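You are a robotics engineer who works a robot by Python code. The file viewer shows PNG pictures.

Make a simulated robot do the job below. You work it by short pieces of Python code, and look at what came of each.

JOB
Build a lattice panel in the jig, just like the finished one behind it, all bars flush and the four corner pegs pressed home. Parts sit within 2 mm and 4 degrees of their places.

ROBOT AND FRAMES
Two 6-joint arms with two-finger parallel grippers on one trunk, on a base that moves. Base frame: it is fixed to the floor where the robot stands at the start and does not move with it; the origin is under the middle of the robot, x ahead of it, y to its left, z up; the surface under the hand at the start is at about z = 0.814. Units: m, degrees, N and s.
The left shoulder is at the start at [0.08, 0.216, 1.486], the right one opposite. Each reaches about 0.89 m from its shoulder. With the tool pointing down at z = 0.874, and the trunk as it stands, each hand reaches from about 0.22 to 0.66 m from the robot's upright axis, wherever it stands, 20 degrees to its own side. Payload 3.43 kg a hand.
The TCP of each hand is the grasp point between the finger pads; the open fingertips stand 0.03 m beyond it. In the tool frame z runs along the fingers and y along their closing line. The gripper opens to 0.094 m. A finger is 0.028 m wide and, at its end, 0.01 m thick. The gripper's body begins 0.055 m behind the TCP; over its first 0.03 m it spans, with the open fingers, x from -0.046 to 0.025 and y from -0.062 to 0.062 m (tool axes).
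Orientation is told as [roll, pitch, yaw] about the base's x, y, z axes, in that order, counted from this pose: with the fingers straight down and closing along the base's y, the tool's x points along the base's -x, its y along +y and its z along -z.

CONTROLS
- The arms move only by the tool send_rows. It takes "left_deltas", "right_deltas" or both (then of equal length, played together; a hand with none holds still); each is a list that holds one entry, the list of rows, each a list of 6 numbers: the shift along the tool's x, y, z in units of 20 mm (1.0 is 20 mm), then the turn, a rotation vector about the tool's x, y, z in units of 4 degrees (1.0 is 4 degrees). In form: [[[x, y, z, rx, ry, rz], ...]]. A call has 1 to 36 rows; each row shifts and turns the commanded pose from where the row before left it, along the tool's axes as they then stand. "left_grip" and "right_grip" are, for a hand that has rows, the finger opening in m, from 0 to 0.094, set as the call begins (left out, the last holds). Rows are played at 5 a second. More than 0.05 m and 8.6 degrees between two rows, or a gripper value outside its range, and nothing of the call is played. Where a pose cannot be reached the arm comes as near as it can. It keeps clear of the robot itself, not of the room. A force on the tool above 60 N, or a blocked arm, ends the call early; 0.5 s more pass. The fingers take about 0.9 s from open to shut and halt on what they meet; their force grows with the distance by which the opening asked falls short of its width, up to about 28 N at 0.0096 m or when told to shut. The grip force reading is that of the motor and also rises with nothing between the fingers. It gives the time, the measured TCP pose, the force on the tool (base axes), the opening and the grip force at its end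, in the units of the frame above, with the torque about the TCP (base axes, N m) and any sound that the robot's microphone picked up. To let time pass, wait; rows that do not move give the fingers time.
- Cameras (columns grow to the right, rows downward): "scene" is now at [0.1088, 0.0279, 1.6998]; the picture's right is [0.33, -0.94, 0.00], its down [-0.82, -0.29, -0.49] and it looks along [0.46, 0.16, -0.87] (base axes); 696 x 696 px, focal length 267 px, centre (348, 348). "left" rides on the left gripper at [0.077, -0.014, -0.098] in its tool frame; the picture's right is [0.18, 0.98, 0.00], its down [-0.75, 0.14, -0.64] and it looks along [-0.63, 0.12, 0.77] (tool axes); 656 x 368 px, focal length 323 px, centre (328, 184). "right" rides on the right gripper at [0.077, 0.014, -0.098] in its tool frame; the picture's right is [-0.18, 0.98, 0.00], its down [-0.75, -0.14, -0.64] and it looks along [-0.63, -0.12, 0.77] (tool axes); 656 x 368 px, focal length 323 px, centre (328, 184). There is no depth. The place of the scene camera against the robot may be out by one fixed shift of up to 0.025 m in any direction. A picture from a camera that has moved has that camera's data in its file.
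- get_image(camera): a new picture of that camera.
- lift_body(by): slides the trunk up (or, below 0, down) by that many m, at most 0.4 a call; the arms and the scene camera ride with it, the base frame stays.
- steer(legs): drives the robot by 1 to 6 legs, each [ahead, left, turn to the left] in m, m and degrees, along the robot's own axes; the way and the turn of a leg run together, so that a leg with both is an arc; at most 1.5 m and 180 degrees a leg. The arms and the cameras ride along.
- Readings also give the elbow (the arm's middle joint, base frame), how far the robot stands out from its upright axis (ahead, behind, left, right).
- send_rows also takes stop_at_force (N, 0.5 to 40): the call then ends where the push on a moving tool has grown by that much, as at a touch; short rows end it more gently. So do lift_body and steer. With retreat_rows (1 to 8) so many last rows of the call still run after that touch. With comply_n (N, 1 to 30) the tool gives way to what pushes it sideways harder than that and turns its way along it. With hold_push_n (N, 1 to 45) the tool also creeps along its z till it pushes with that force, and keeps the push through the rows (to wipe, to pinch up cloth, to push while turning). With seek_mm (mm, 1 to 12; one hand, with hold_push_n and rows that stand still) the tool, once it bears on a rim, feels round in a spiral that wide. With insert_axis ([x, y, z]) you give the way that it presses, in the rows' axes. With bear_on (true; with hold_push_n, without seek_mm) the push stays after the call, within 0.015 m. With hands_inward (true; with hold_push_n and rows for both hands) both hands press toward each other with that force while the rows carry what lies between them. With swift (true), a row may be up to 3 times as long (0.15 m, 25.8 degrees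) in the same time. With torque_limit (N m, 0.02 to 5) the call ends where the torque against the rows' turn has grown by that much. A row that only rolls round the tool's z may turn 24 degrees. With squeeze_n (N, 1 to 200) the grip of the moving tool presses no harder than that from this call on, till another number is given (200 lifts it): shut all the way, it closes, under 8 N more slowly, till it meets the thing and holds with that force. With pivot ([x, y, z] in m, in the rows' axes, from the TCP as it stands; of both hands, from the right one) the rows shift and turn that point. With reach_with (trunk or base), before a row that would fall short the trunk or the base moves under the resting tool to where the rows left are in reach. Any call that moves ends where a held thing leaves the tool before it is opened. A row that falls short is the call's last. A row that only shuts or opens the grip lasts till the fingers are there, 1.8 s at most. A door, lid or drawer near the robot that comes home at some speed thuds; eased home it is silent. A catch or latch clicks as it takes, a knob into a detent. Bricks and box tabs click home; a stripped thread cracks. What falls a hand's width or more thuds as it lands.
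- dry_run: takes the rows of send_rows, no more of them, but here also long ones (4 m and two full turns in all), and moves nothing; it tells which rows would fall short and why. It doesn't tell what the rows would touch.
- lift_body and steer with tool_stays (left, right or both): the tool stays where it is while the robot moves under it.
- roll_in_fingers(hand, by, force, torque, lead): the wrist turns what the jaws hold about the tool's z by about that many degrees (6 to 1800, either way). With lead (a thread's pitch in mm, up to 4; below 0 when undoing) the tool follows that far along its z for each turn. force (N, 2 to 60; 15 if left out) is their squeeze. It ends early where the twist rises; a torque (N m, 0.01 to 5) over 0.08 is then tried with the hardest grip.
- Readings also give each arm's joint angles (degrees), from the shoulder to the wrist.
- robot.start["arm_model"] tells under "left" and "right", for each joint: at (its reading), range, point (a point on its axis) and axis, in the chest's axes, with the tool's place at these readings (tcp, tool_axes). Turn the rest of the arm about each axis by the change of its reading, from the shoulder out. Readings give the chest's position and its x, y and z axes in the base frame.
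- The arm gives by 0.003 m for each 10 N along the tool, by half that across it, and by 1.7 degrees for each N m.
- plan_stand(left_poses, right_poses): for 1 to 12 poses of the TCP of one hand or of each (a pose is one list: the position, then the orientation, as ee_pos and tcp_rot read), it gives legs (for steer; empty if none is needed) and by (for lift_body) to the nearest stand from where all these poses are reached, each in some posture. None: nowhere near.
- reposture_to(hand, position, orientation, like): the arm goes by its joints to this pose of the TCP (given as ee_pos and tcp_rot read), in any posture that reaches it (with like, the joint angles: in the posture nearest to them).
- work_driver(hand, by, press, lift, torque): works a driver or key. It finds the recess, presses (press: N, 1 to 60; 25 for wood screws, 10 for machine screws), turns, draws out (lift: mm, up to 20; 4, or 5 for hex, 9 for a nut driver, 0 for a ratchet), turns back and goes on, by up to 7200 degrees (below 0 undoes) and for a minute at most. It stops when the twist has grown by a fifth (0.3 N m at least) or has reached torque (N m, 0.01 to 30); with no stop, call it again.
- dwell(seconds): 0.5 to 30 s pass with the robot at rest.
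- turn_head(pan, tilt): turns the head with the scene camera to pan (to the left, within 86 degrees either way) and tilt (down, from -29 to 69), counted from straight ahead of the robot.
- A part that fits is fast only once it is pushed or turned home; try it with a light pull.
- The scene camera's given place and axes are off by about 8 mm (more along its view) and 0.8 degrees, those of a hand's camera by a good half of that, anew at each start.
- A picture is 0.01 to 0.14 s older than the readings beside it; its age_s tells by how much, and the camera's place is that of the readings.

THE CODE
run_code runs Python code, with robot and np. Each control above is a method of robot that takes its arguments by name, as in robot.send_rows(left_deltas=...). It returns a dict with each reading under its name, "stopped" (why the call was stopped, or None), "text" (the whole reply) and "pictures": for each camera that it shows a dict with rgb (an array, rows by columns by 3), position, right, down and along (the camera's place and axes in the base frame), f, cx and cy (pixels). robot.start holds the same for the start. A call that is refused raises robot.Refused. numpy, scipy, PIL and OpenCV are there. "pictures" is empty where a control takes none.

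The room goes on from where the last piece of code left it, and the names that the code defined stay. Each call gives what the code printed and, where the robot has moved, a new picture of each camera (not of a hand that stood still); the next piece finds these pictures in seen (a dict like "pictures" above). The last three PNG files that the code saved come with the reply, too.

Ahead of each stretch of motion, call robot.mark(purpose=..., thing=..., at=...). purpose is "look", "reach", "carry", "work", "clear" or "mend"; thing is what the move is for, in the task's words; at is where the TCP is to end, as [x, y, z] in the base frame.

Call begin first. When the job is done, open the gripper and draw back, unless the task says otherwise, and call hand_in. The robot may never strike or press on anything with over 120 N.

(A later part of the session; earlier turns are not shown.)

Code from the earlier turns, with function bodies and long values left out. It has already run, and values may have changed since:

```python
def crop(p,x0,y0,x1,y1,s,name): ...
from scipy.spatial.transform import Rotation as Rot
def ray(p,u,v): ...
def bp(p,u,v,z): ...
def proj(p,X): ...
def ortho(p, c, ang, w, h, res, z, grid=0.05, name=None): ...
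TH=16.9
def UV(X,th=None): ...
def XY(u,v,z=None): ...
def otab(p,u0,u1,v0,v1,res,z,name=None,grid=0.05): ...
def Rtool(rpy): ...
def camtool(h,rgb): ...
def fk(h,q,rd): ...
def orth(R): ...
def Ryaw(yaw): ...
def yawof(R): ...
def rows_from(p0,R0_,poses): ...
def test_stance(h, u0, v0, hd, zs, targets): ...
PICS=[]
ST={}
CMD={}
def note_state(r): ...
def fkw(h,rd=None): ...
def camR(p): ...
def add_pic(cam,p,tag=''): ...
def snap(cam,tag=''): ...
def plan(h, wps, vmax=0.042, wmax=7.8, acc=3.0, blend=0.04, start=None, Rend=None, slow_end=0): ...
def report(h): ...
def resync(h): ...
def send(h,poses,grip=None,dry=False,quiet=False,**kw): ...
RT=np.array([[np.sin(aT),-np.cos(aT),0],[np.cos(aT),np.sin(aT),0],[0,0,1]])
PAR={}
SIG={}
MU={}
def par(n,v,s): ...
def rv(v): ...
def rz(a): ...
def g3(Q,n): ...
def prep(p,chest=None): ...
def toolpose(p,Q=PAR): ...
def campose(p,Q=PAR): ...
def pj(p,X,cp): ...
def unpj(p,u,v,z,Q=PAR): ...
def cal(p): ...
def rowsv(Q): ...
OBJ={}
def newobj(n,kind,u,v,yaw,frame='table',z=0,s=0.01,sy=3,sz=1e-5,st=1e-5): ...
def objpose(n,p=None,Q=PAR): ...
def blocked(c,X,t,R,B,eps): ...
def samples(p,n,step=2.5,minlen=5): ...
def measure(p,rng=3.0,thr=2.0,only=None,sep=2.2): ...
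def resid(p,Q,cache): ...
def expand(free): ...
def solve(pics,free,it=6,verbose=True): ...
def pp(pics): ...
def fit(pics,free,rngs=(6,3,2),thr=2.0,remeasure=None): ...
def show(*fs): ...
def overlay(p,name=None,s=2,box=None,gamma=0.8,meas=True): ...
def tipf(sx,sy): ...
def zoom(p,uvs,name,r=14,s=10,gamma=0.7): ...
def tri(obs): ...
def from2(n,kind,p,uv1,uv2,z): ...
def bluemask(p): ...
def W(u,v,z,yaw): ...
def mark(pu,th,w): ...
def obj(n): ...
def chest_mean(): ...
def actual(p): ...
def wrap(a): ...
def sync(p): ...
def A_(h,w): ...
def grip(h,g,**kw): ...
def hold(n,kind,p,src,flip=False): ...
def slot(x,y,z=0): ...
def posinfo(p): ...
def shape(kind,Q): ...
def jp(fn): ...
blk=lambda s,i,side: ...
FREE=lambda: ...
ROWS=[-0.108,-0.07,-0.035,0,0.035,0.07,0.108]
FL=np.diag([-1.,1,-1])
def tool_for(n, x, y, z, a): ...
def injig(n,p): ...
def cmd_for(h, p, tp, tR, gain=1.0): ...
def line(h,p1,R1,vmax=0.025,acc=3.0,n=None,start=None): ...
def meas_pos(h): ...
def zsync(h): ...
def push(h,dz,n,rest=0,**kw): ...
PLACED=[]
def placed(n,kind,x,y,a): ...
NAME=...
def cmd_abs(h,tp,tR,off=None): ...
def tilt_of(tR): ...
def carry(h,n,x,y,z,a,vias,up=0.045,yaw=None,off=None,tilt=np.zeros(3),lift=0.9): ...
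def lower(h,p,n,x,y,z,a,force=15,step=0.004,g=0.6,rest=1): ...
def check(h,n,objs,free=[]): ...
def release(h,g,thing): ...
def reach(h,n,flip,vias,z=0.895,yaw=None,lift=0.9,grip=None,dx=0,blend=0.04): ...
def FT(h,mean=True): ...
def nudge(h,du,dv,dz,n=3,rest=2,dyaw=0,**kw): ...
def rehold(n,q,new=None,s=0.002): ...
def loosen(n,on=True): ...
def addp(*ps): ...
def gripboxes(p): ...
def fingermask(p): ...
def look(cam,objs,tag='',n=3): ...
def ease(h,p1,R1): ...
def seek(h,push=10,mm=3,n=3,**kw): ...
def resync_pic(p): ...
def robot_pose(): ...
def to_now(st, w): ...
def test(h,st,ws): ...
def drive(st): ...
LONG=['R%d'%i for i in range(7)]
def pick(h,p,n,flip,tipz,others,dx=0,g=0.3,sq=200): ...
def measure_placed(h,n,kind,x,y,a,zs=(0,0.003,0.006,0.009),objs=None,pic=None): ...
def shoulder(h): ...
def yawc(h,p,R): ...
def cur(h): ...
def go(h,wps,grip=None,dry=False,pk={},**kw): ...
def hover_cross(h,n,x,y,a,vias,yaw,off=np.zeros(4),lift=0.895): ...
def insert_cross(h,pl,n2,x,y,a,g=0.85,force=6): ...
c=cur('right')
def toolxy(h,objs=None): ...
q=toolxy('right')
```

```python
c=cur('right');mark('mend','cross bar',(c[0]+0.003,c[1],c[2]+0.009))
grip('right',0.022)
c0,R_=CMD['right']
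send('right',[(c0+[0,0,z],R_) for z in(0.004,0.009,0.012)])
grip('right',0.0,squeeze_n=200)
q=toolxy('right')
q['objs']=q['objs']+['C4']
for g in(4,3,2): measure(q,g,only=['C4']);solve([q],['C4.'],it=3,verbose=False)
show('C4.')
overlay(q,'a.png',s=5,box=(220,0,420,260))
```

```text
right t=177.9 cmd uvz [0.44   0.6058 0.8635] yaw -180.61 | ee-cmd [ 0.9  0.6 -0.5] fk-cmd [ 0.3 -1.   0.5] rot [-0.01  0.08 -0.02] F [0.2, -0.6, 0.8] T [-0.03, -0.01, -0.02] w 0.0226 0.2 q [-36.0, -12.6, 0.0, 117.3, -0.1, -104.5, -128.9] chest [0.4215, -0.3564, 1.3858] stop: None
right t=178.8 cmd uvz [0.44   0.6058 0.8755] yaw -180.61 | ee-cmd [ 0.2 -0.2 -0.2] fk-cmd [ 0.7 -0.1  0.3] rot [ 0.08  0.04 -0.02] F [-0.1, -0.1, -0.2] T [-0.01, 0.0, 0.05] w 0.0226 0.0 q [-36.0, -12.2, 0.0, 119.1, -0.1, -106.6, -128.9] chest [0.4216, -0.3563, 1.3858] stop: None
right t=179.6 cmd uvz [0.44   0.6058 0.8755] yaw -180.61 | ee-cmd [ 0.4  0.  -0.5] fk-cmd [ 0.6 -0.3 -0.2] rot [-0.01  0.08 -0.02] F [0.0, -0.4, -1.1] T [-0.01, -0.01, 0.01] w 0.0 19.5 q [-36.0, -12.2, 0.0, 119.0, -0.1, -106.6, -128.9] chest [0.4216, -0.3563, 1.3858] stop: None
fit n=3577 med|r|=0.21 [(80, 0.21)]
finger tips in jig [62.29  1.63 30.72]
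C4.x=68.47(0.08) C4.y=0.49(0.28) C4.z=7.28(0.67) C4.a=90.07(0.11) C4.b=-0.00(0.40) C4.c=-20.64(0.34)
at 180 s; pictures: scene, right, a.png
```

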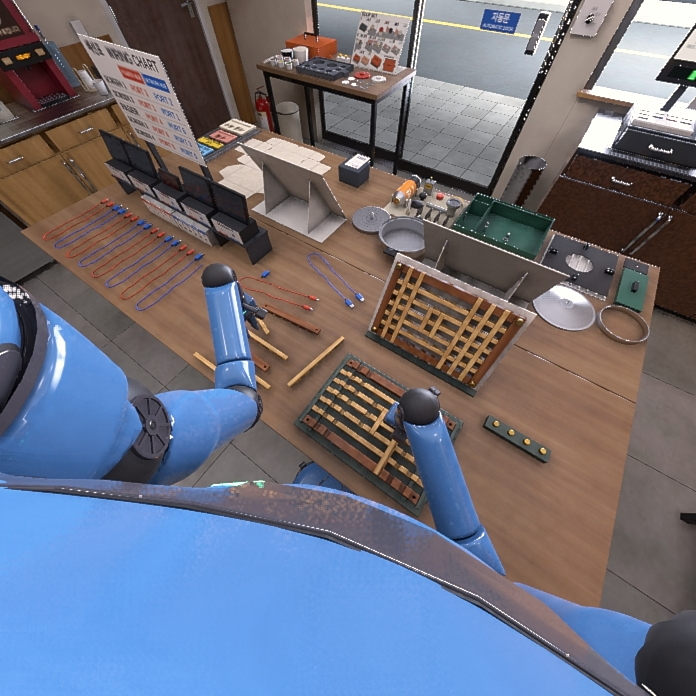

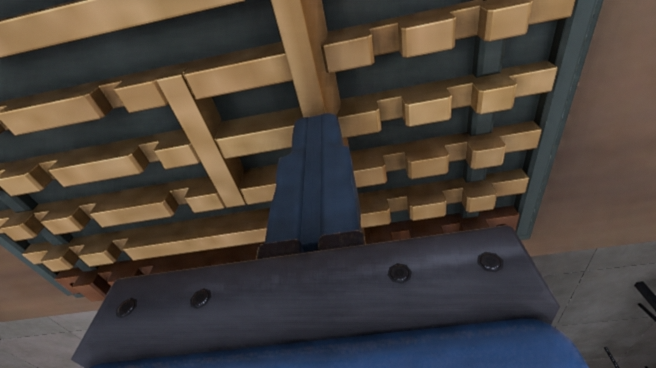

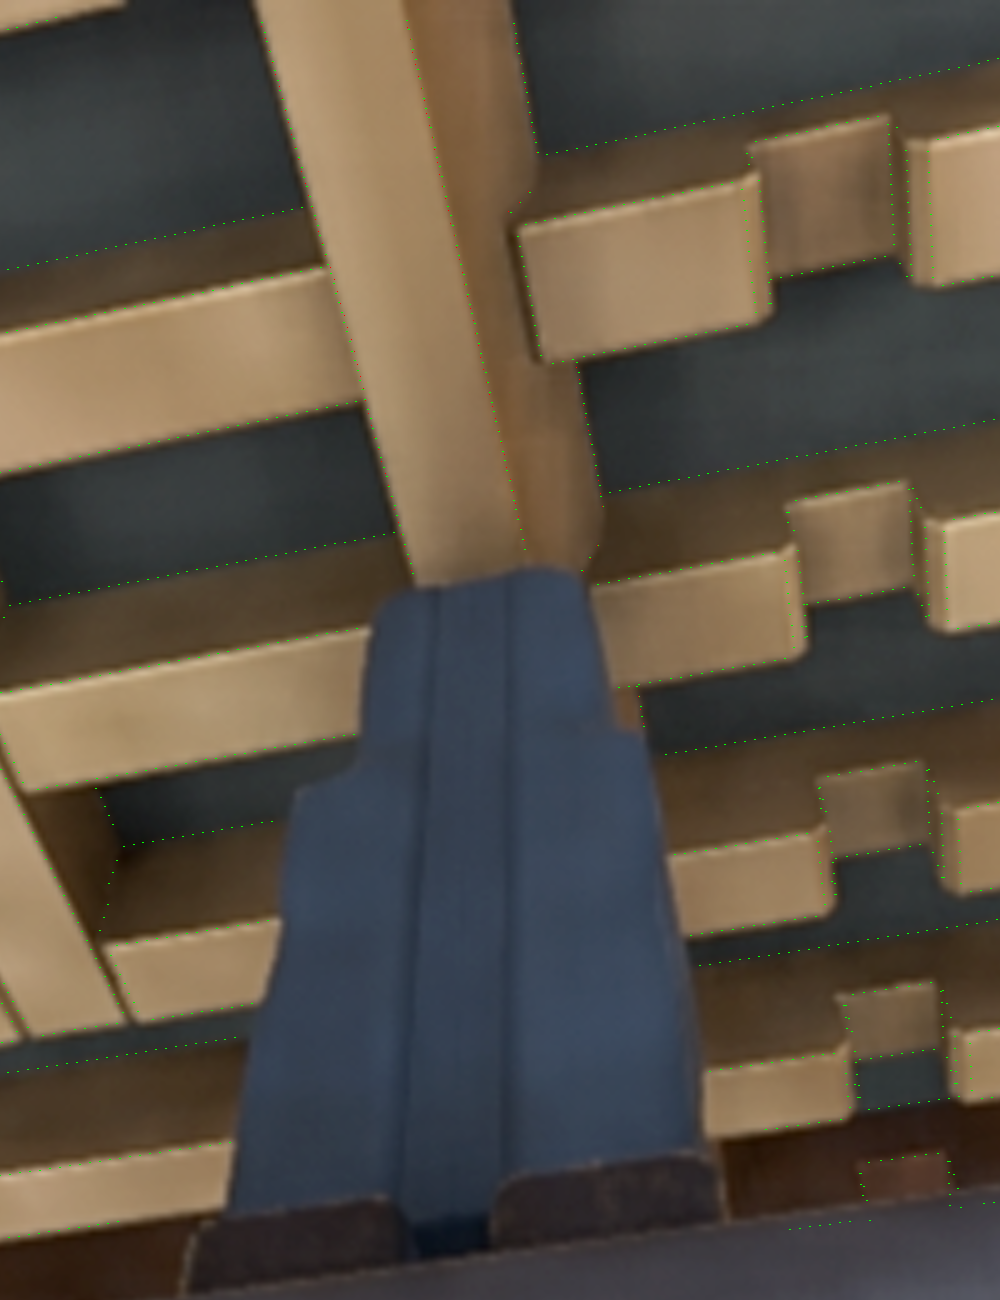

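```python
def stroke(h,steps,push,**kw):
    c,R=CMD[h];ps=[];d=np.zeros(3)
    for s in steps:
        d=d+RT.T@(np.array(s,float)*1e-3);ps.append((c+d,R))
    t0=ST['time'];r=send(h,ps,hold_push_n=push,quiet=True,**kw)
    print('dt %.1f'%(ST['time']-t0),r['text'][r['text'].find('head pan'):][25:500]);report(h);print('F,T',*[np.round(v,2) for v in FT(h)])
    zsync(h);return r
def state(h,n,inits):
    q=toolxy(h);q['objs']=[o for o in q['objs'] if o!=n]+[n];res=[]
    for x0,z0,c0 in inits:
        for k,v in zip('xyzabc',(x0,MU[n+'.y'],z0,MU[n+'.a'],0,np.radians(c0))): PAR[n+'.'+k]=v
        MU[n+'.z']=z0;MU[n+'.x']=x0
        for g in(4,3,2): measure(q,g,only=[n]);solve([q],[n+'.'],it=3,verbose=False)
        m=q['meas'][n];e=resid(q,PAR,{})[:len(m[4])];sc=float(np.sum(m[4]*np.exp(-(e/np.maximum(m[4],1e-3)/1.0)**2)))
        print('score %.1f'%sc,end=' ');show(n+'.');res.append((sc,{k:PAR[n+'.'+k] for k in 'xyzabc'}))
    for k,v in max(res,key=lambda r:r[0])[1].items(): PAR[n+'.'+k]=v
    measure(q,2);return q
stroke('right',[(0.6,0,-2),(0,0,0),(0,0,0),(0,0,0),(1,0,0),(1,0,0),(1,0,0),(1,0,0),(0,0,0)],3)
q=state('right','C4',[(0.0645,0.0,0),(0.0645,0.0085,0),(0.0665,0.008,-10),(0.0684,0.007,-20)])
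overlay(q,'a.png',s=5,box=(220,0,420,260))
```

```text
dt 2.1 .8]
stops so far: 1
right t=181.7 cmd uvz [0.4446 0.6058 0.8735] yaw -180.61 | ee-cmd [ 0.2 -1.3 -3.8] fk-cmd [ 0.8 -0.7 -3.1] rot [0.08 0.04 0.08] F [-0.2, 0.2, -0.4] T [-0.01, -0.03, -0.03] w 0.0 20.1 q [-35.3, -13.0, 0.0, 118.8, -0.1, -105.5, -129.7] chest [0.4215, -0.3563, 1.3858] stop: None
F,T [-0.25 -0.13 -0.4 ] [ 0.03 -0.02 -0.03]
fit n=3487 med|r|=0.20 [(81, 0.2)]
finger tips in jig [67.36  1.7  25.71]
score 36.4 C4.x=64.24(0.94) C4.y=0.33(0.49) C4.z=-0.66(1.20) C4.a=89.98(0.13) C4.b=0.04(0.47) C4.c=-1.22(2.44)
score 46.3 C4.x=64.08(0.13) C4.y=0.30(0.50) C4.z=1.38(1.03) C4.a=90.00(0.11) C4.b=0.29(0.47) C4.c=0.10(0.29)
score 41.3 C4.x=65.41(0.13) C4.y=0.04(0.46) C4.z=15.79(0.89) C4.a=89.93(0.11) C4.b=-0.30(0.48) C4.c=0.27(0.26)
score 1.6 C4.x=70.68(0.97) C4.y=0.30(0.50) C4.z=6.46(1.96) C4.a=89.99(0.15) C4.b=0.08(0.49) C4.c=-32.71(2.72)
at 182 s; pictures: scene, right, a.png
```

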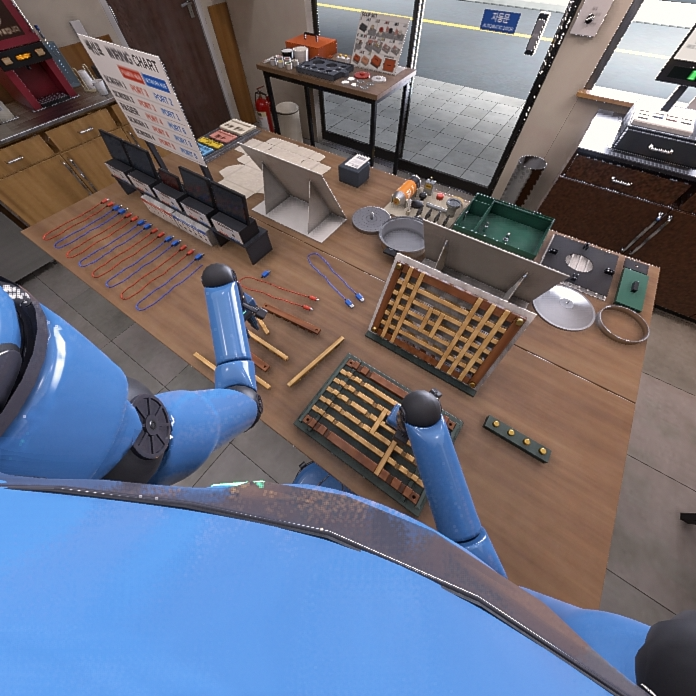

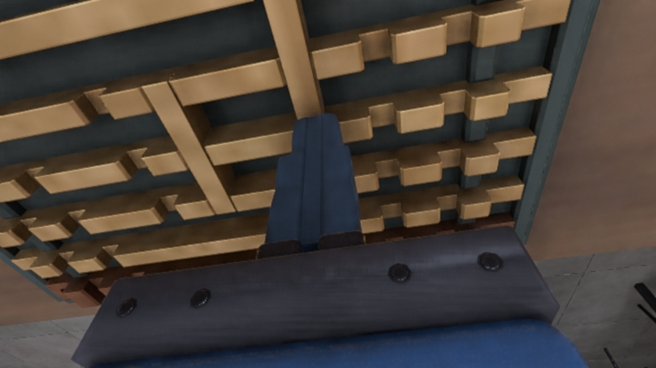

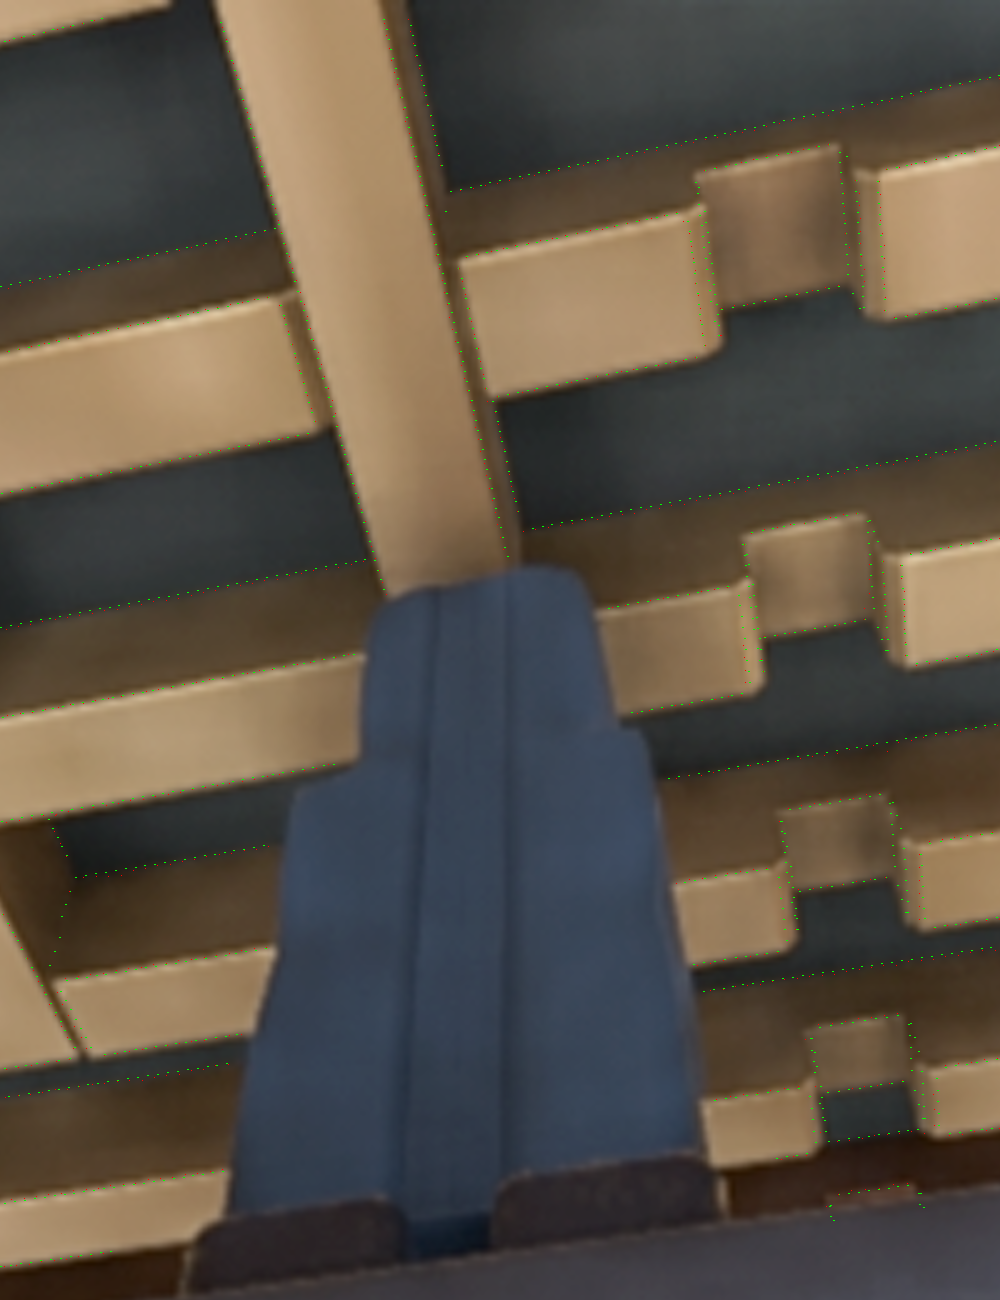

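```python
c=cur('right');mark('work','cross bar',(c[0]-0.002,c[1],c[2]-0.006))
nudge('right',-0.002,-0.001,-0.0095,n=3,rest=2)
q=toolxy('right')
for k,v in zip('xyzabc',(0.0641,0.0003,0,np.pi/2,0,0)): PAR['C4.'+k]=MU['C4.'+k]=v
loosen('C4',False);SIG['C4.x']=0.0005
```

```text
right t=182.7 cmd uvz [0.4426 0.6048 0.8606] yaw -180.61 | ee-cmd [-0.1 -0.   3.4] fk-cmd [-1.1 -0.5  3.2] rot [0.07 0.22 0.04] F [-2.6, 0.0, 12.2] T [-0.11, 0.09, -0.06] w 0.0 20.3 q [-35.6, -13.0, 0.0, 117.6, 0.1, -104.4, -129.3] chest [0.4194, -0.356, 1.3856] stop: None
F uvz [-0.4 -1.1 10.8] T [-0.12 -0.08 -0.06]
fit n=3557 med|r|=0.23 [(82, 0.23)]
finger tips in jig [ 6.560e+01 -3.000e-02  1.949e+01]
at 183 s; pictures: scene, right
```

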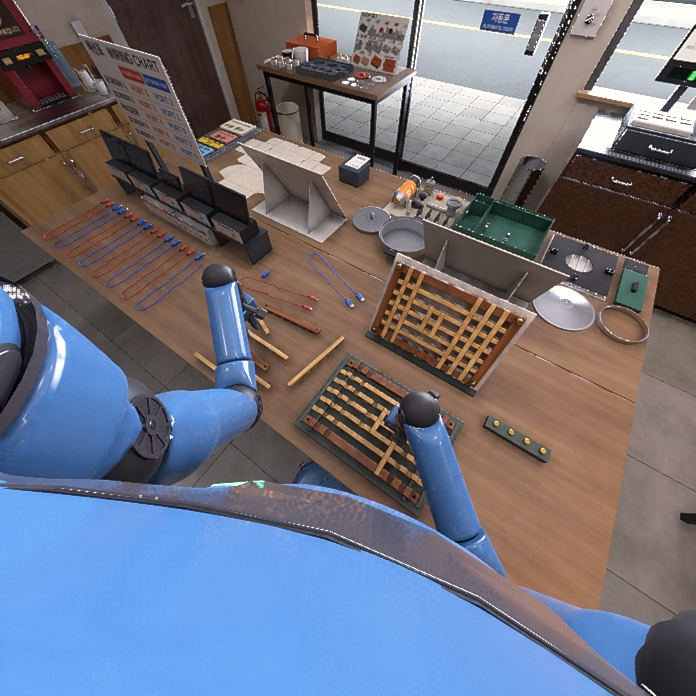

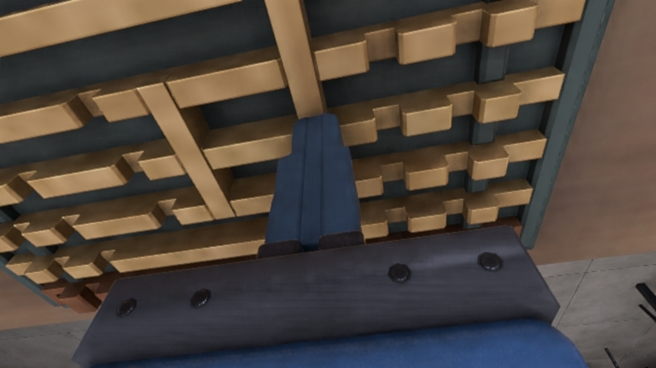

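```python
h2=lambda x,y:(x/2-0.5,y/2-0.5)
PEG=[tri(o) for o in ([(61,h2(957,331)),(65,h2(816,243))],[(52,h2(1166,233)),(61,h2(997,216)),(65,h2(843,64))],[(48,h2(1185,201)),(52,h2(1016,259)),(57,h2(1240,416)),(61,h2(1052,60))],[(48,h2(1028,229)),(52,h2(875,287)),(49,h2(1146,351)),(57,h2(1119,433))])]
for x in PEG: print(np.round(x[0],4),x[1])
print('holder',tri([(48,h2(947,172)),(49,h2(1042,283))]),tri([(48,h2(940,277)),(49,h2(1020,401))]))
SM=(0.42,0.26,-3)
test('left',SM,[(0.209,0.605,0.86,0),(0.209,0.605,0.905,0),(-0.067,0.748,0.84,95),(-0.117,0.462,0.84,90),(-0.117,0.462,0.9,90),(0.112,0.665,0.84,-10)])
test('right',SM,[(0.787,0.78,0.9,90),(0.547,0.497,0.865,0),(0.547,0.497,0.9,0),(0.547,0.713,0.865,0)])
print(to_now(SM,(0.787,0.78,0.9,90)))
crop(PICS[36],590,210,656,300,10,'a.png')
```

```text
[0.6508 0.7821 0.8264] [array([-0.2,  0.3]), array([ 0.2, -0.4])]
[0.6937 0.7822 0.828 ] [array([-1.1, -0. ]), array([0.8, 0.6]), array([-0.9,  0.5])]
[0.7357 0.7819 0.8276] [array([-0.8, -1.2]), array([-0.7,  0.1]), array([-0. ,  0.9]), array([-0.3,  1.7])]
[0.7767 0.7836 0.8259] [array([ 0.2, -0.1]), array([ 0.2, -0.5]), array([-1.4,  0.1]), array([0.4, 0.4])]
holder (array([0.80065962, 0.76152379, 0.82312813]), [array([-0.,  0.]), array([ 0., -0.])]) (array([0.79971363, 0.79788027, 0.82206782]), [array([ 0.2, -0.1]), array([-0.3,  0.1])])
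left [0.209 0.605 0.86  0.   ] r=0.254 az=3 rel=0 every row is in reach
left [0.209 0.605 0.905 0.   ] r=0.254 az=3 rel=0 every row is in reach
left [-6.70e-02  7.48e-01  8.40e-01  9.50e+01] r=0.483 az=38 rel=60 every row is in reach
left [-0.117  0.462  0.84  90.   ] r=0.344 az=74 rel=19 every row is in reach
left [-0.117  0.462  0.9   90.   ] r=0.344 az=74 rel=19 every row is in reach
left [  0.112   0.665   0.84  -10.   ] r=0.328 az=20 rel=-27 every row is in reach
right [ 0.787  0.78   0.9   90.   ] r=0.475 az=-15 rel=108 every row is in reach
right [0.547 0.497 0.865 0.   ] r=0.192 az=32 rel=-29 every row is in reach
right [0.547 0.497 0.9   0.   ] r=0.192 az=32 rel=-29 every row is in reach
right [0.547 0.713 0.865 0.   ] r=0.395 az=17 rel=-14 every row is in reach
(np.float64(0.6569289406094616), np.float64(0.9053626087526044), 0.9, np.float64(107.50593580253603))
at 183 s; pictures: scene, a.png
```

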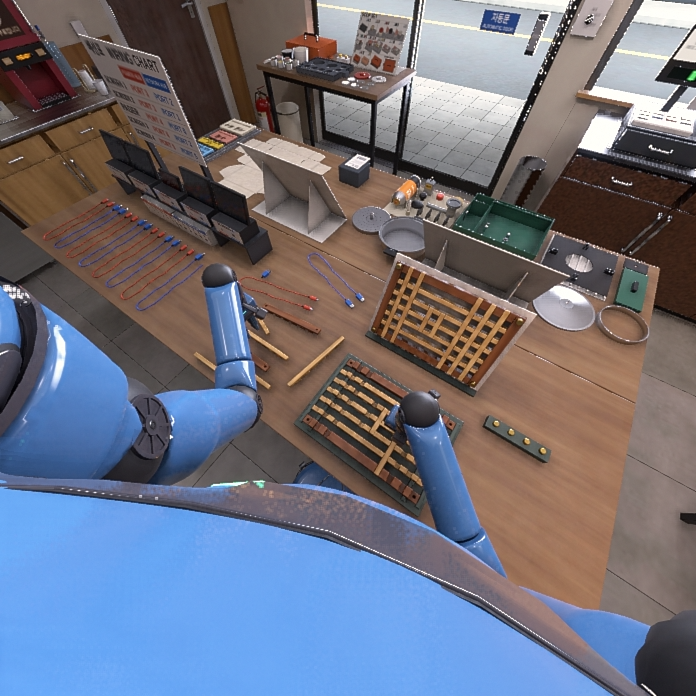

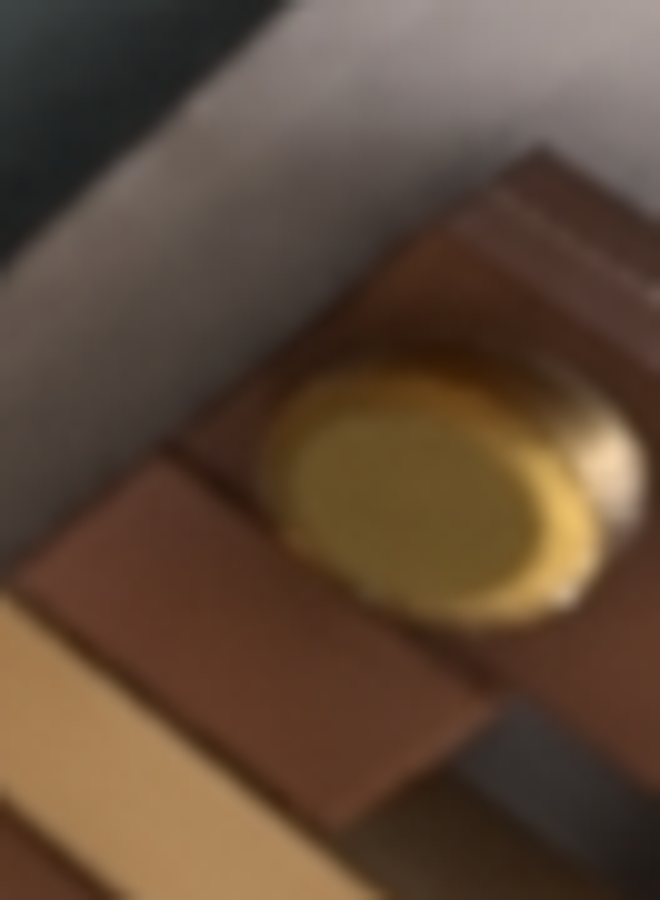

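```python
w=to_now(SM,(0.80,0.67,0.90,90));print(w)
c=cur('right');mark('clear','cross bar',w)
go('right',[(c[0],c[1],0.90,c[3]),w],grip=0.03,pk=dict(blend=0.03))
s=look('scene',['J']+PLACED);crop(s,290,345,470,520,7,'b.png')
mark('reach','cross bars left of the jig',(-0.028,0.73,0.9))
drive(SM)
pL=look('left',['X1','K2','S1','K1','X3','X4','X2'],'M');fit([pL],pp([pL]),rngs=(4,2));show(*pp([pL]));addp(pL)
overlay(pL,'a.png')
```

```text
(np.float64(0.7024153621674958), np.float64(0.8043676313832084), 0.9, np.float64(107.50593580253603))
right t=185.7 cmd uvz [0.7024 0.8044 0.9   ] yaw 107.51 | ee-cmd [ 0.3 -2.5 -3.1] fk-cmd [ 1.5 -0.6 -1.4] rot [0.14 0.33 0.06] F [0.6, 1.1, 0.6] T [0.01, 0.02, -0.01] w 0.03 0.1 q [22.5, 4.9, 0.0, 105.3, 0.2, -110.5, -115.5] chest [0.422, -0.3553, 1.3864] stop: None
leg [-0.03562114  0.04743532] -17.501045389409512
None chest uv [0.42033736 0.26035062] 1.3857 hd -2.819290580619043 [0.0008, -0.0005, 1.0]
left t=187.3 cmd uvz [-0.0272  0.7279  0.9002] yaw 71.42 | ee-cmd [ 0.2 -0.2 -0.4] fk-cmd [-0.2  0.2  0.4] rot [0. 0. 0.] F [0.1, -0.3, 0.0] T [0.01, -0.01, -0.03] w 0.0266 0.1 q [34.8, 15.2, 0.0, 92.2, -0.1, -107.3, 39.4] chest [0.3713, -0.3265, 1.3857] stop: None
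right t=187.3 cmd uvz [0.8007 0.6701 0.8969] yaw 90.21 | ee-cmd [ 0.3 -0.3 -0.3] fk-cmd [-0.3  0.3  0.3] rot [0. 0. 0.] F [0.2, 0.2, 0.8] T [-0.04, 0.0, 0.0] w 0.03 0.1 q [22.5, 4.8, 0.0, 105.4, 0.1, -110.5, -115.5] chest [0.3713, -0.3265, 1.3857] stop: None
fit n=1173 med|r|=0.28 [(84, 0.28)]
p84.tx=-0.01(0.10) p84.rx=-0.03(0.02) p84.ty=0.68(0.05) p84.ry=0.00(0.02) p84.tz=0.12(0.09) p84.rz=-0.06(0.02)
at 187 s; pictures: scene, right, left, b.png, a.png
```

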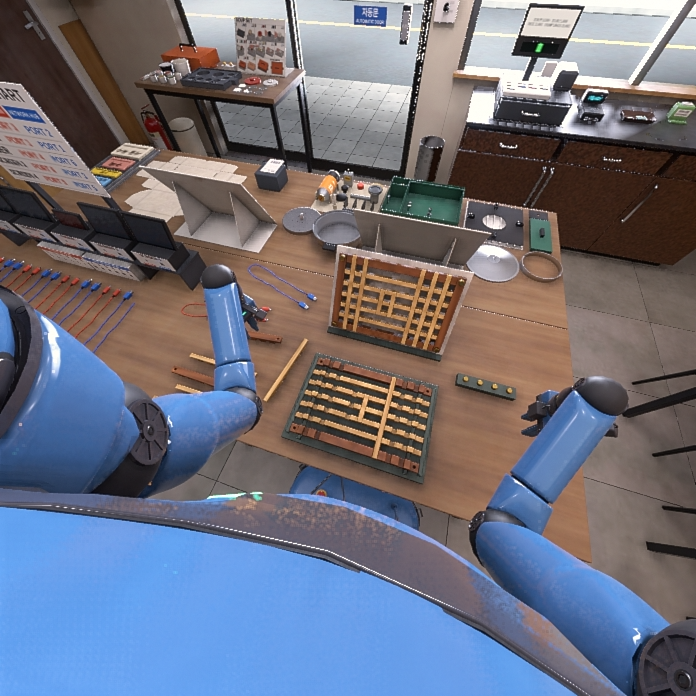

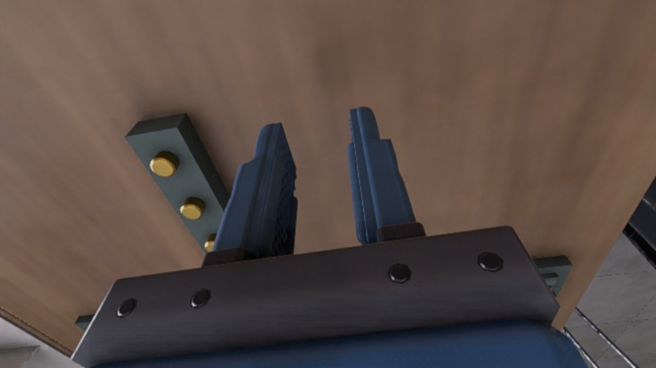

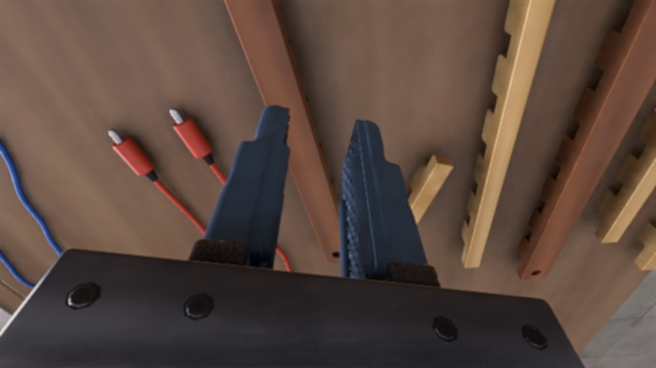

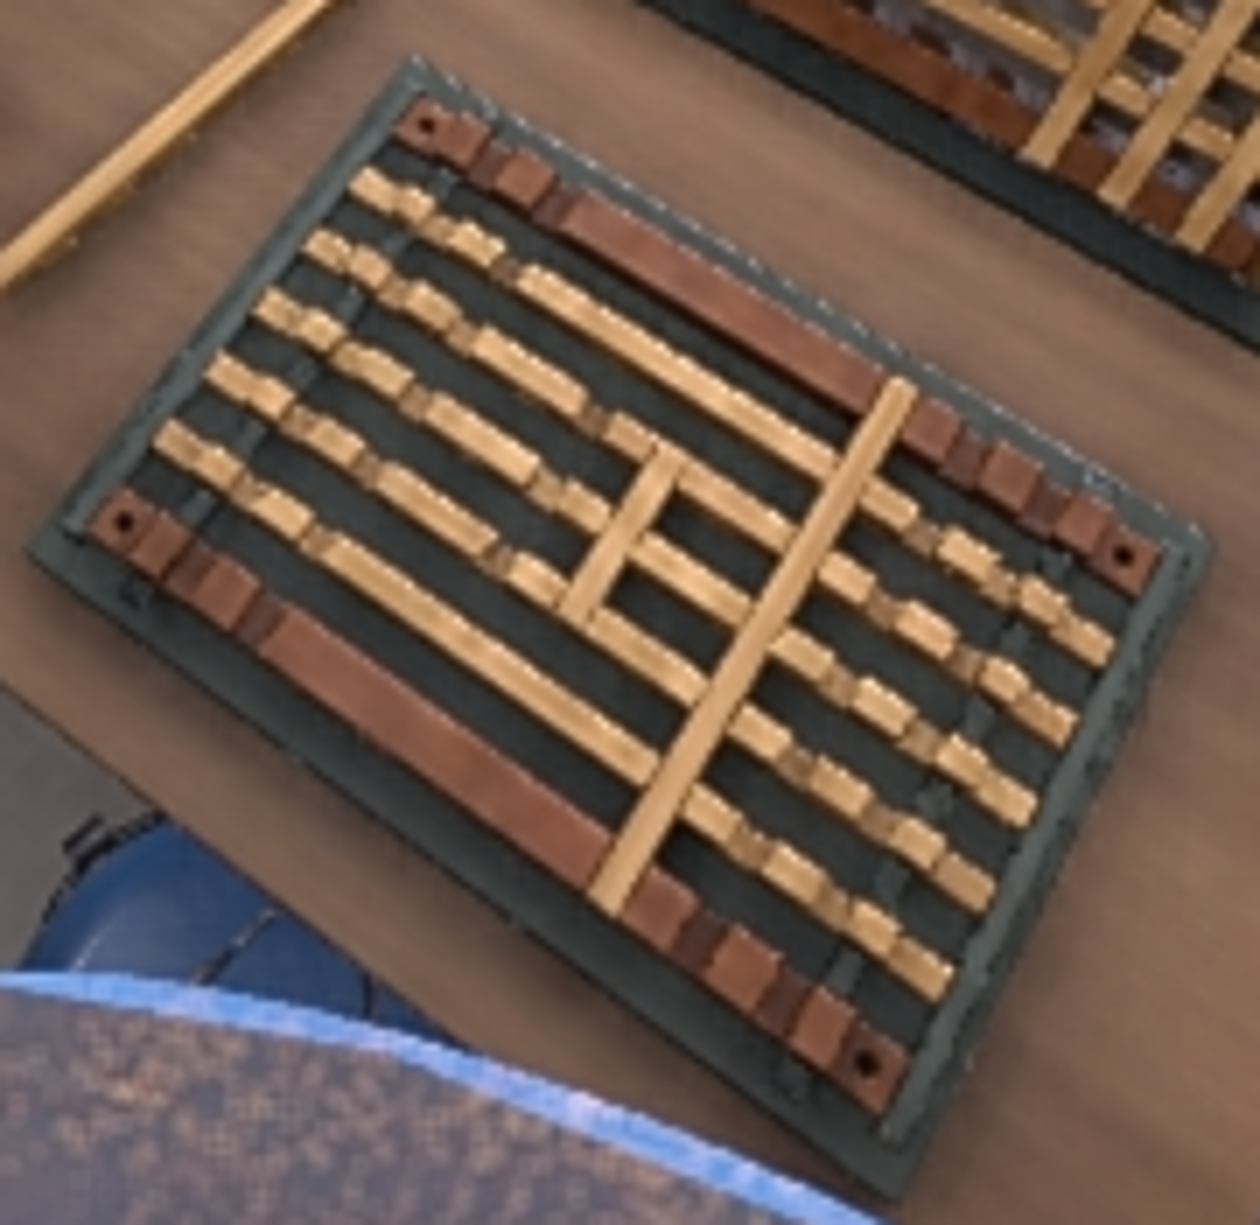

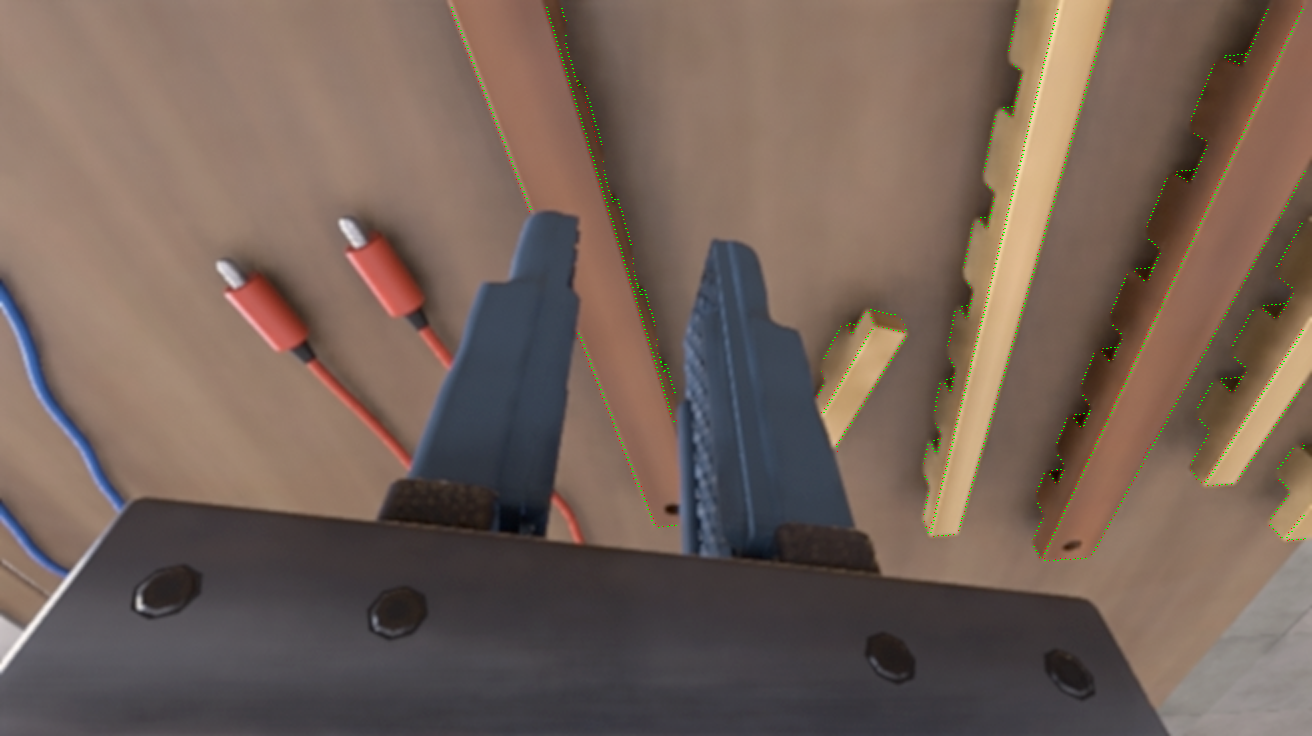

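```python
def plan(h,wps,vmax=0.044,wmax=7.8,acc=2.5,blend=0.04,start=None,Rend=None,soft=2.5):
    p0,Rs=start or CMD[h]; y0=yawc(h,p0,Rs)
    pts=[np.array([*p0,y0])]+[np.array([*w[0],w[1]],float) for w in wps]
    dense=[pts[0]]
    for i in range(1,len(pts)-1):
        a,b,c=pts[i-1],pts[i],pts[i+1]
        la=np.linalg.norm((b-a)[:3])+1e-9; lc=np.linalg.norm((c-b)[:3])+1e-9;bl=blend[i-1] if isinstance(blend,(list,tuple)) else blend
        s=b+(a-b)*min(0.5,bl/la); e=b+(c-b)*min(0.5,bl/lc)
        for t in np.linspace(0,1,20): dense.append((1-t)**2*s+2*t*(1-t)*b+t*t*e)
    dense.append(pts[-1]); D=np.array(dense); d=np.diff(D,axis=0)
    seg=np.maximum(np.linalg.norm(d[:,:3]*[1,1,1.7],axis=1)/vmax,np.abs(d[:,3])/wmax)+1e-9
    s=np.concatenate([[0],np.cumsum(seg)]); L=s[-1]
    ta,td=acc,acc+soft*1.6   # smooth ramps, a long one at the end
    k=min(1,np.sqrt(L/((ta+td)/2)));ta*=k;td*=k;T=max(0,L-(ta+td)/2)+ta+td
    n=max(2,int(np.ceil(T)));tt=np.linspace(0,T,n*40+1);sm=lambda x:np.clip(x,0,1)**2*(3-2*np.clip(x,0,1))
    v=sm(tt/ta)*sm((T-tt)/td);cs=np.cumsum(v);ss=(cs/cs[-1]*L)[40::40]
    Q=np.stack([np.interp(ss,s,D[:,j]) for j in range(4)],1)
    e0=Rot.from_matrix(Rs@Ryaw(y0).T).as_rotvec();e1=np.zeros(3) if Rend is None else np.asarray(Rend)
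    return [(q[:3],Rot.from_rotvec(e0+(e1-e0)*min(1,x/L)).as_matrix()@Ryaw(q[3])) for q,x in zip(Q,ss)]
LOOSE=['X1','K2','S1','K1','X3','X4','X2']
def down_on(h,n,flip,tipz,vias,yaw,lift=0.89,grip=None,up=0.045):
    t,R=objpose(n);a=obj(n)[1]+(180 if flip else 0)-90;a=yaw+wrap(a-yaw);z=t[2]+tipz+0.03
    w=A_(h,(t[0],t[1],z,a));c=cur(h);mark('reach',NAME[OBJ[n]['kind']],w)
    go(h,([(c[0],c[1],lift,c[3])] if lift else [])+vias+[(w[0],w[1],w[2]+up,w[3]),w],pk=dict(blend=0.035),grip=grip)
    q0=look(h,LOOSE+['J']+PLACED,'open on '+n);posinfo(q0);fit([q0],pp([q0]),rngs=(4,2));addp(q0);show(*pp([q0]));sync0(q0)
    tp_,tR_=toolpose(q0);d=(tR_@FL).T@(objpose(n)[0]-tp_);print('bar in tool before closing',np.round(d*1e3,2),'depth %.1f'%(50+d[2]*1e3))
    return q0
def sync0(p):
    h=p['cam'];c,R=p['cmd'][h];d=actual(p)-np.array([*UV(c),c[2],yawof(R)-TH]);d[3]=wrap(d[3]);print('actual-cmd (u,v,z,yaw)',np.round(d*[1e3,1e3,1e3,1],2));return d
def close_on(h,n,sq=7):
    grip(h,0.0,squeeze_n=sq);LOOSE.remove(n)
    q=look(h,LOOSE+['J']+PLACED,'grip '+n);fit([q],pp([q]),rngs=(3,2));q['objs']=[n]+q['objs']
    hold('h'+n,OBJ[n]['kind'],q,n);SIG['h'+n+'.x']=0.0003;SIG['h'+n+'.c']=np.radians(1)
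    fit([q],pp([q])+['h'+n+'.'],rngs=(4,2));show(*pp([q]),'h'+n+'.');addp(q)
    return q
q0=down_on('left','X1',True,0.0122,[],90,lift=None)
overlay(q0,'a.png')
```

```text
left t=189.4 cmd uvz [-0.0909  0.6189  0.8433] yaw 89.19 | ee-cmd [ 0.7  2.4 -0.3] fk-cmd [-0.7  1.7 -0.6] rot [-0.22 -0.01 -0.08] F [-0.9, 0.4, 1.0] T [-0.05, 0.0, 0.03] w 0.0266 0.2 q [51.1, 7.7, 0.0, 91.9, 0.1, -99.8, 40.8] chest [0.3707, -0.3263, 1.3852] stop: None
85 cam-cmd [-1.7  2.   0.3] ee-cmd [ 0.7  2.4 -0.3] fk-cmd [-0.7  1.7 -0.6] rot [-0.22  0.11 -0.1 ] 0.049
fit n=1379 med|r|=0.22 [(85, 0.22)]
p85.tx=0.36(0.04) p85.rx=0.11(0.01) p85.ty=-0.59(0.03) p85.ry=0.00(0.02) p85.tz=0.17(0.02) p85.rz=0.02(0.01)
actual-cmd (u,v,z,yaw) [-1.78 -0.16 -0.02 -0.08]
bar in tool before closing [ -1.65  -0.23 -42.19] depth 7.8
at 189 s; pictures: scene, left, a.png
```

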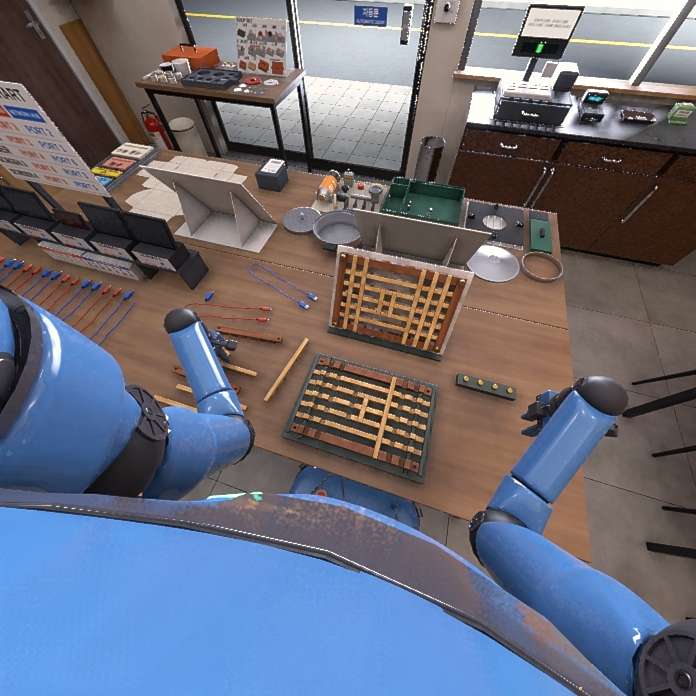

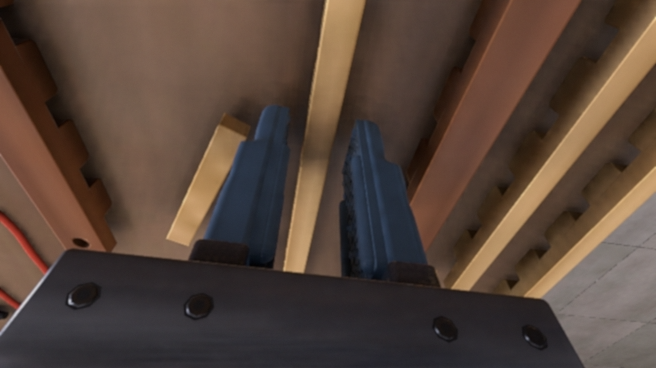

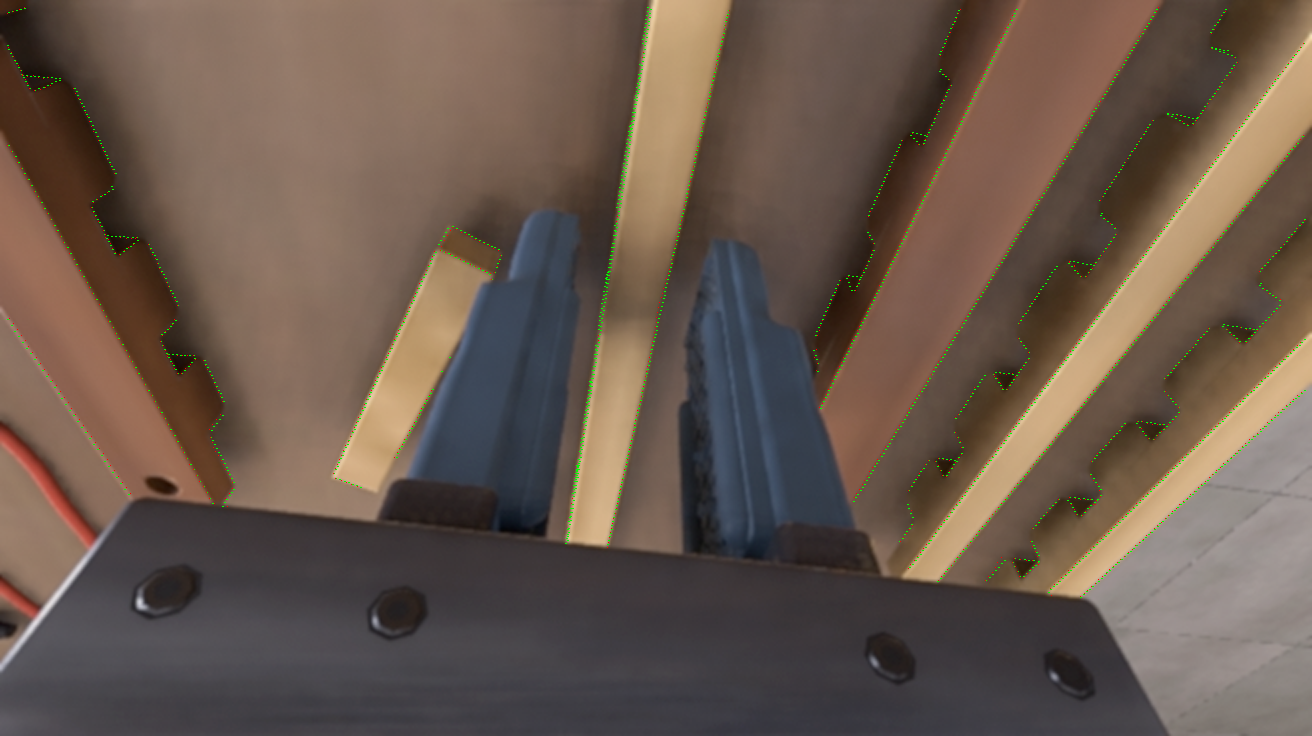

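```python
q=close_on('left','X1')
assert 0.0105<ST['left_gripper_width']<0.0125
# the first cross bar has lined the long bars up: new entries for their present places
def renew(names,s=0.0004):
    for n in names:
        if n not in PLACED: continue
        base=n.split('~')[0];new=base+'~%d'%len(PICS)
        newobj(new,OBJ[n]['kind'],PAR[n+'.x'],PAR[n+'.y'],np.degrees(PAR[n+'.a']),frame='J',s=s,sy=0.1);PLACED[PLACED.index(n)]=new
def live(b): return [n for n in PLACED if n.split('~')[0]==b][0]
renew(list(PLACED))
for i in range(7):
    n=live('R%d'%i)
    for k,v in(('x',0.0001),('y',ROWS[i]+0.0003),('a',0)): PAR[n+'.'+k]=MU[n+'.'+k]=v
def lattice():
    xs=[PAR[live('R%d'%i)+'.x'] for i in range(7)];ys=[PAR[live('R%d'%i)+'.y']-ROWS[i] for i in range(7)];an=[np.degrees(PAR[live('R%d'%i)+'.a']) for i in range(7)]
    print('long bars dx',np.round(np.array(xs)*1e3,2),'dy',np.round(np.array(ys)*1e3,2),'a',np.round(an,2));return np.mean(xs[1:]),np.mean(ys[1:]),np.mean(an[1:])
def hover_cross(h,n,x,y,a,vias,yaw,off=np.zeros(4),lift=0.89):
    carry(h,n,x,y,0.025,a,vias,yaw=yaw,off=off,up=0.03,lift=lift)
    pl=look(h,[n,'J']+PLACED,n+' low');posinfo(pl)
    n2=rehold(n,pl,s=0.0002);SIG[n2+'.c']=np.radians(2);SIG[n2+'.b']=np.radians(0.3)
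    fit([pl],pp([pl])+[n2+'.']+[o+'.' for o in PLACED],rngs=(3,2));show(*pp([pl]),n2+'.');injig(n2,pl);addp(pl);sync0(pl)
    return pl,n2
pl,n2=hover_cross('left','hX1',-0.0989,0.0003,-90,[],0,off=np.array([-0.0007,0,0,0]))
lattice()
overlay(pl,'a.png')
```

```text
left t=191.0 cmd uvz [-0.0909  0.6189  0.8433] yaw 89.19 | ee-cmd [0.8 2.3 0. ] fk-cmd [-0.8  1.7 -0. ] rot [-0.22 -0.01 -0.08] F [0.0, -0.8, -0.1] T [0.01, 0.02, -0.02] w 0.0112 10.9 q [51.1, 7.7, 0.0, 92.0, 0.1, -99.9, 40.8] chest [0.3707, -0.3263, 1.3852] stop: None
fit n=1315 med|r|=0.22 [(86, 0.22)]
held hX1 [ -1.54  -0.16 -42.53] -179.91 [ 0.1   0.17 -0.  ]
fit n=1409 med|r|=0.22 [(86, 0.22)]
p86.tx=0.37(0.04) p86.rx=0.11(0.01) p86.ty=-0.55(0.03) p86.ry=-0.01(0.02) p86.tz=0.15(0.02) p86.rz=0.02(0.01)
hX1.x=-1.54(0.30) hX1.y=0.01(0.17) hX1.z=-42.19(0.37) hX1.a=180.07(0.08) hX1.b=0.15(0.20) hX1.c=-0.27(0.52)
left t=195.3 cmd uvz [0.2796 0.6084 0.8816] yaw -0.64 | ee-cmd [ 0.5 -0.3  1.1] fk-cmd [-0.4 -0.2  0.6] rot [ 0.04  0.25 -0.03] F [0.0, 0.3, 0.1] T [0.0, 0.04, 0.0] w 0.0111 10.4 q [-12.6, -12.8, 0.0, 120.9, 0.0, -108.5, 14.7] chest [0.3707, -0.3264, 1.3852] stop: None
87 cam-cmd [-1.  -0.3  1. ] ee-cmd [ 0.5 -0.3  1.1] fk-cmd [-0.4 -0.2  0.6] rot [ 0.06  0.07 -0.  ] 0.044
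fit n=2668 med|r|=0.23 [(87, 0.23)]
p87.tx=-0.16(0.05) p87.rx=-0.01(0.03) p87.ty=-0.51(0.06) p87.ry=0.05(0.02) p87.tz=-0.25(0.04) p87.rz=0.04(0.02)
hX1_87.x=-1.54(0.20) hX1_87.y=0.00(0.27) hX1_87.z=-42.23(0.20) hX1_87.a=180.09(0.10) hX1_87.b=0.16(0.29) hX1_87.c=0.27(0.81)
hX1_87 in jig: x,y,z mm [-98.19  -0.4   25.7 ] yaw -89.94 roll 0.14 pitch -0.05
actual-cmd (u,v,z,yaw) [ 0.09 -0.66  0.73  0.04]
long bars dx [ 0.1   0.1  -0.44 -0.32 -0.32 -0.32 -0.33] dy [ 0.3   0.3  -0.2  -0.27 -0.07  0.   -0.44] a [ 0.    0.   -0.04 -0.03 -0.05  0.02 -0.09]
at 195 s; pictures: scene, left, a.png
```

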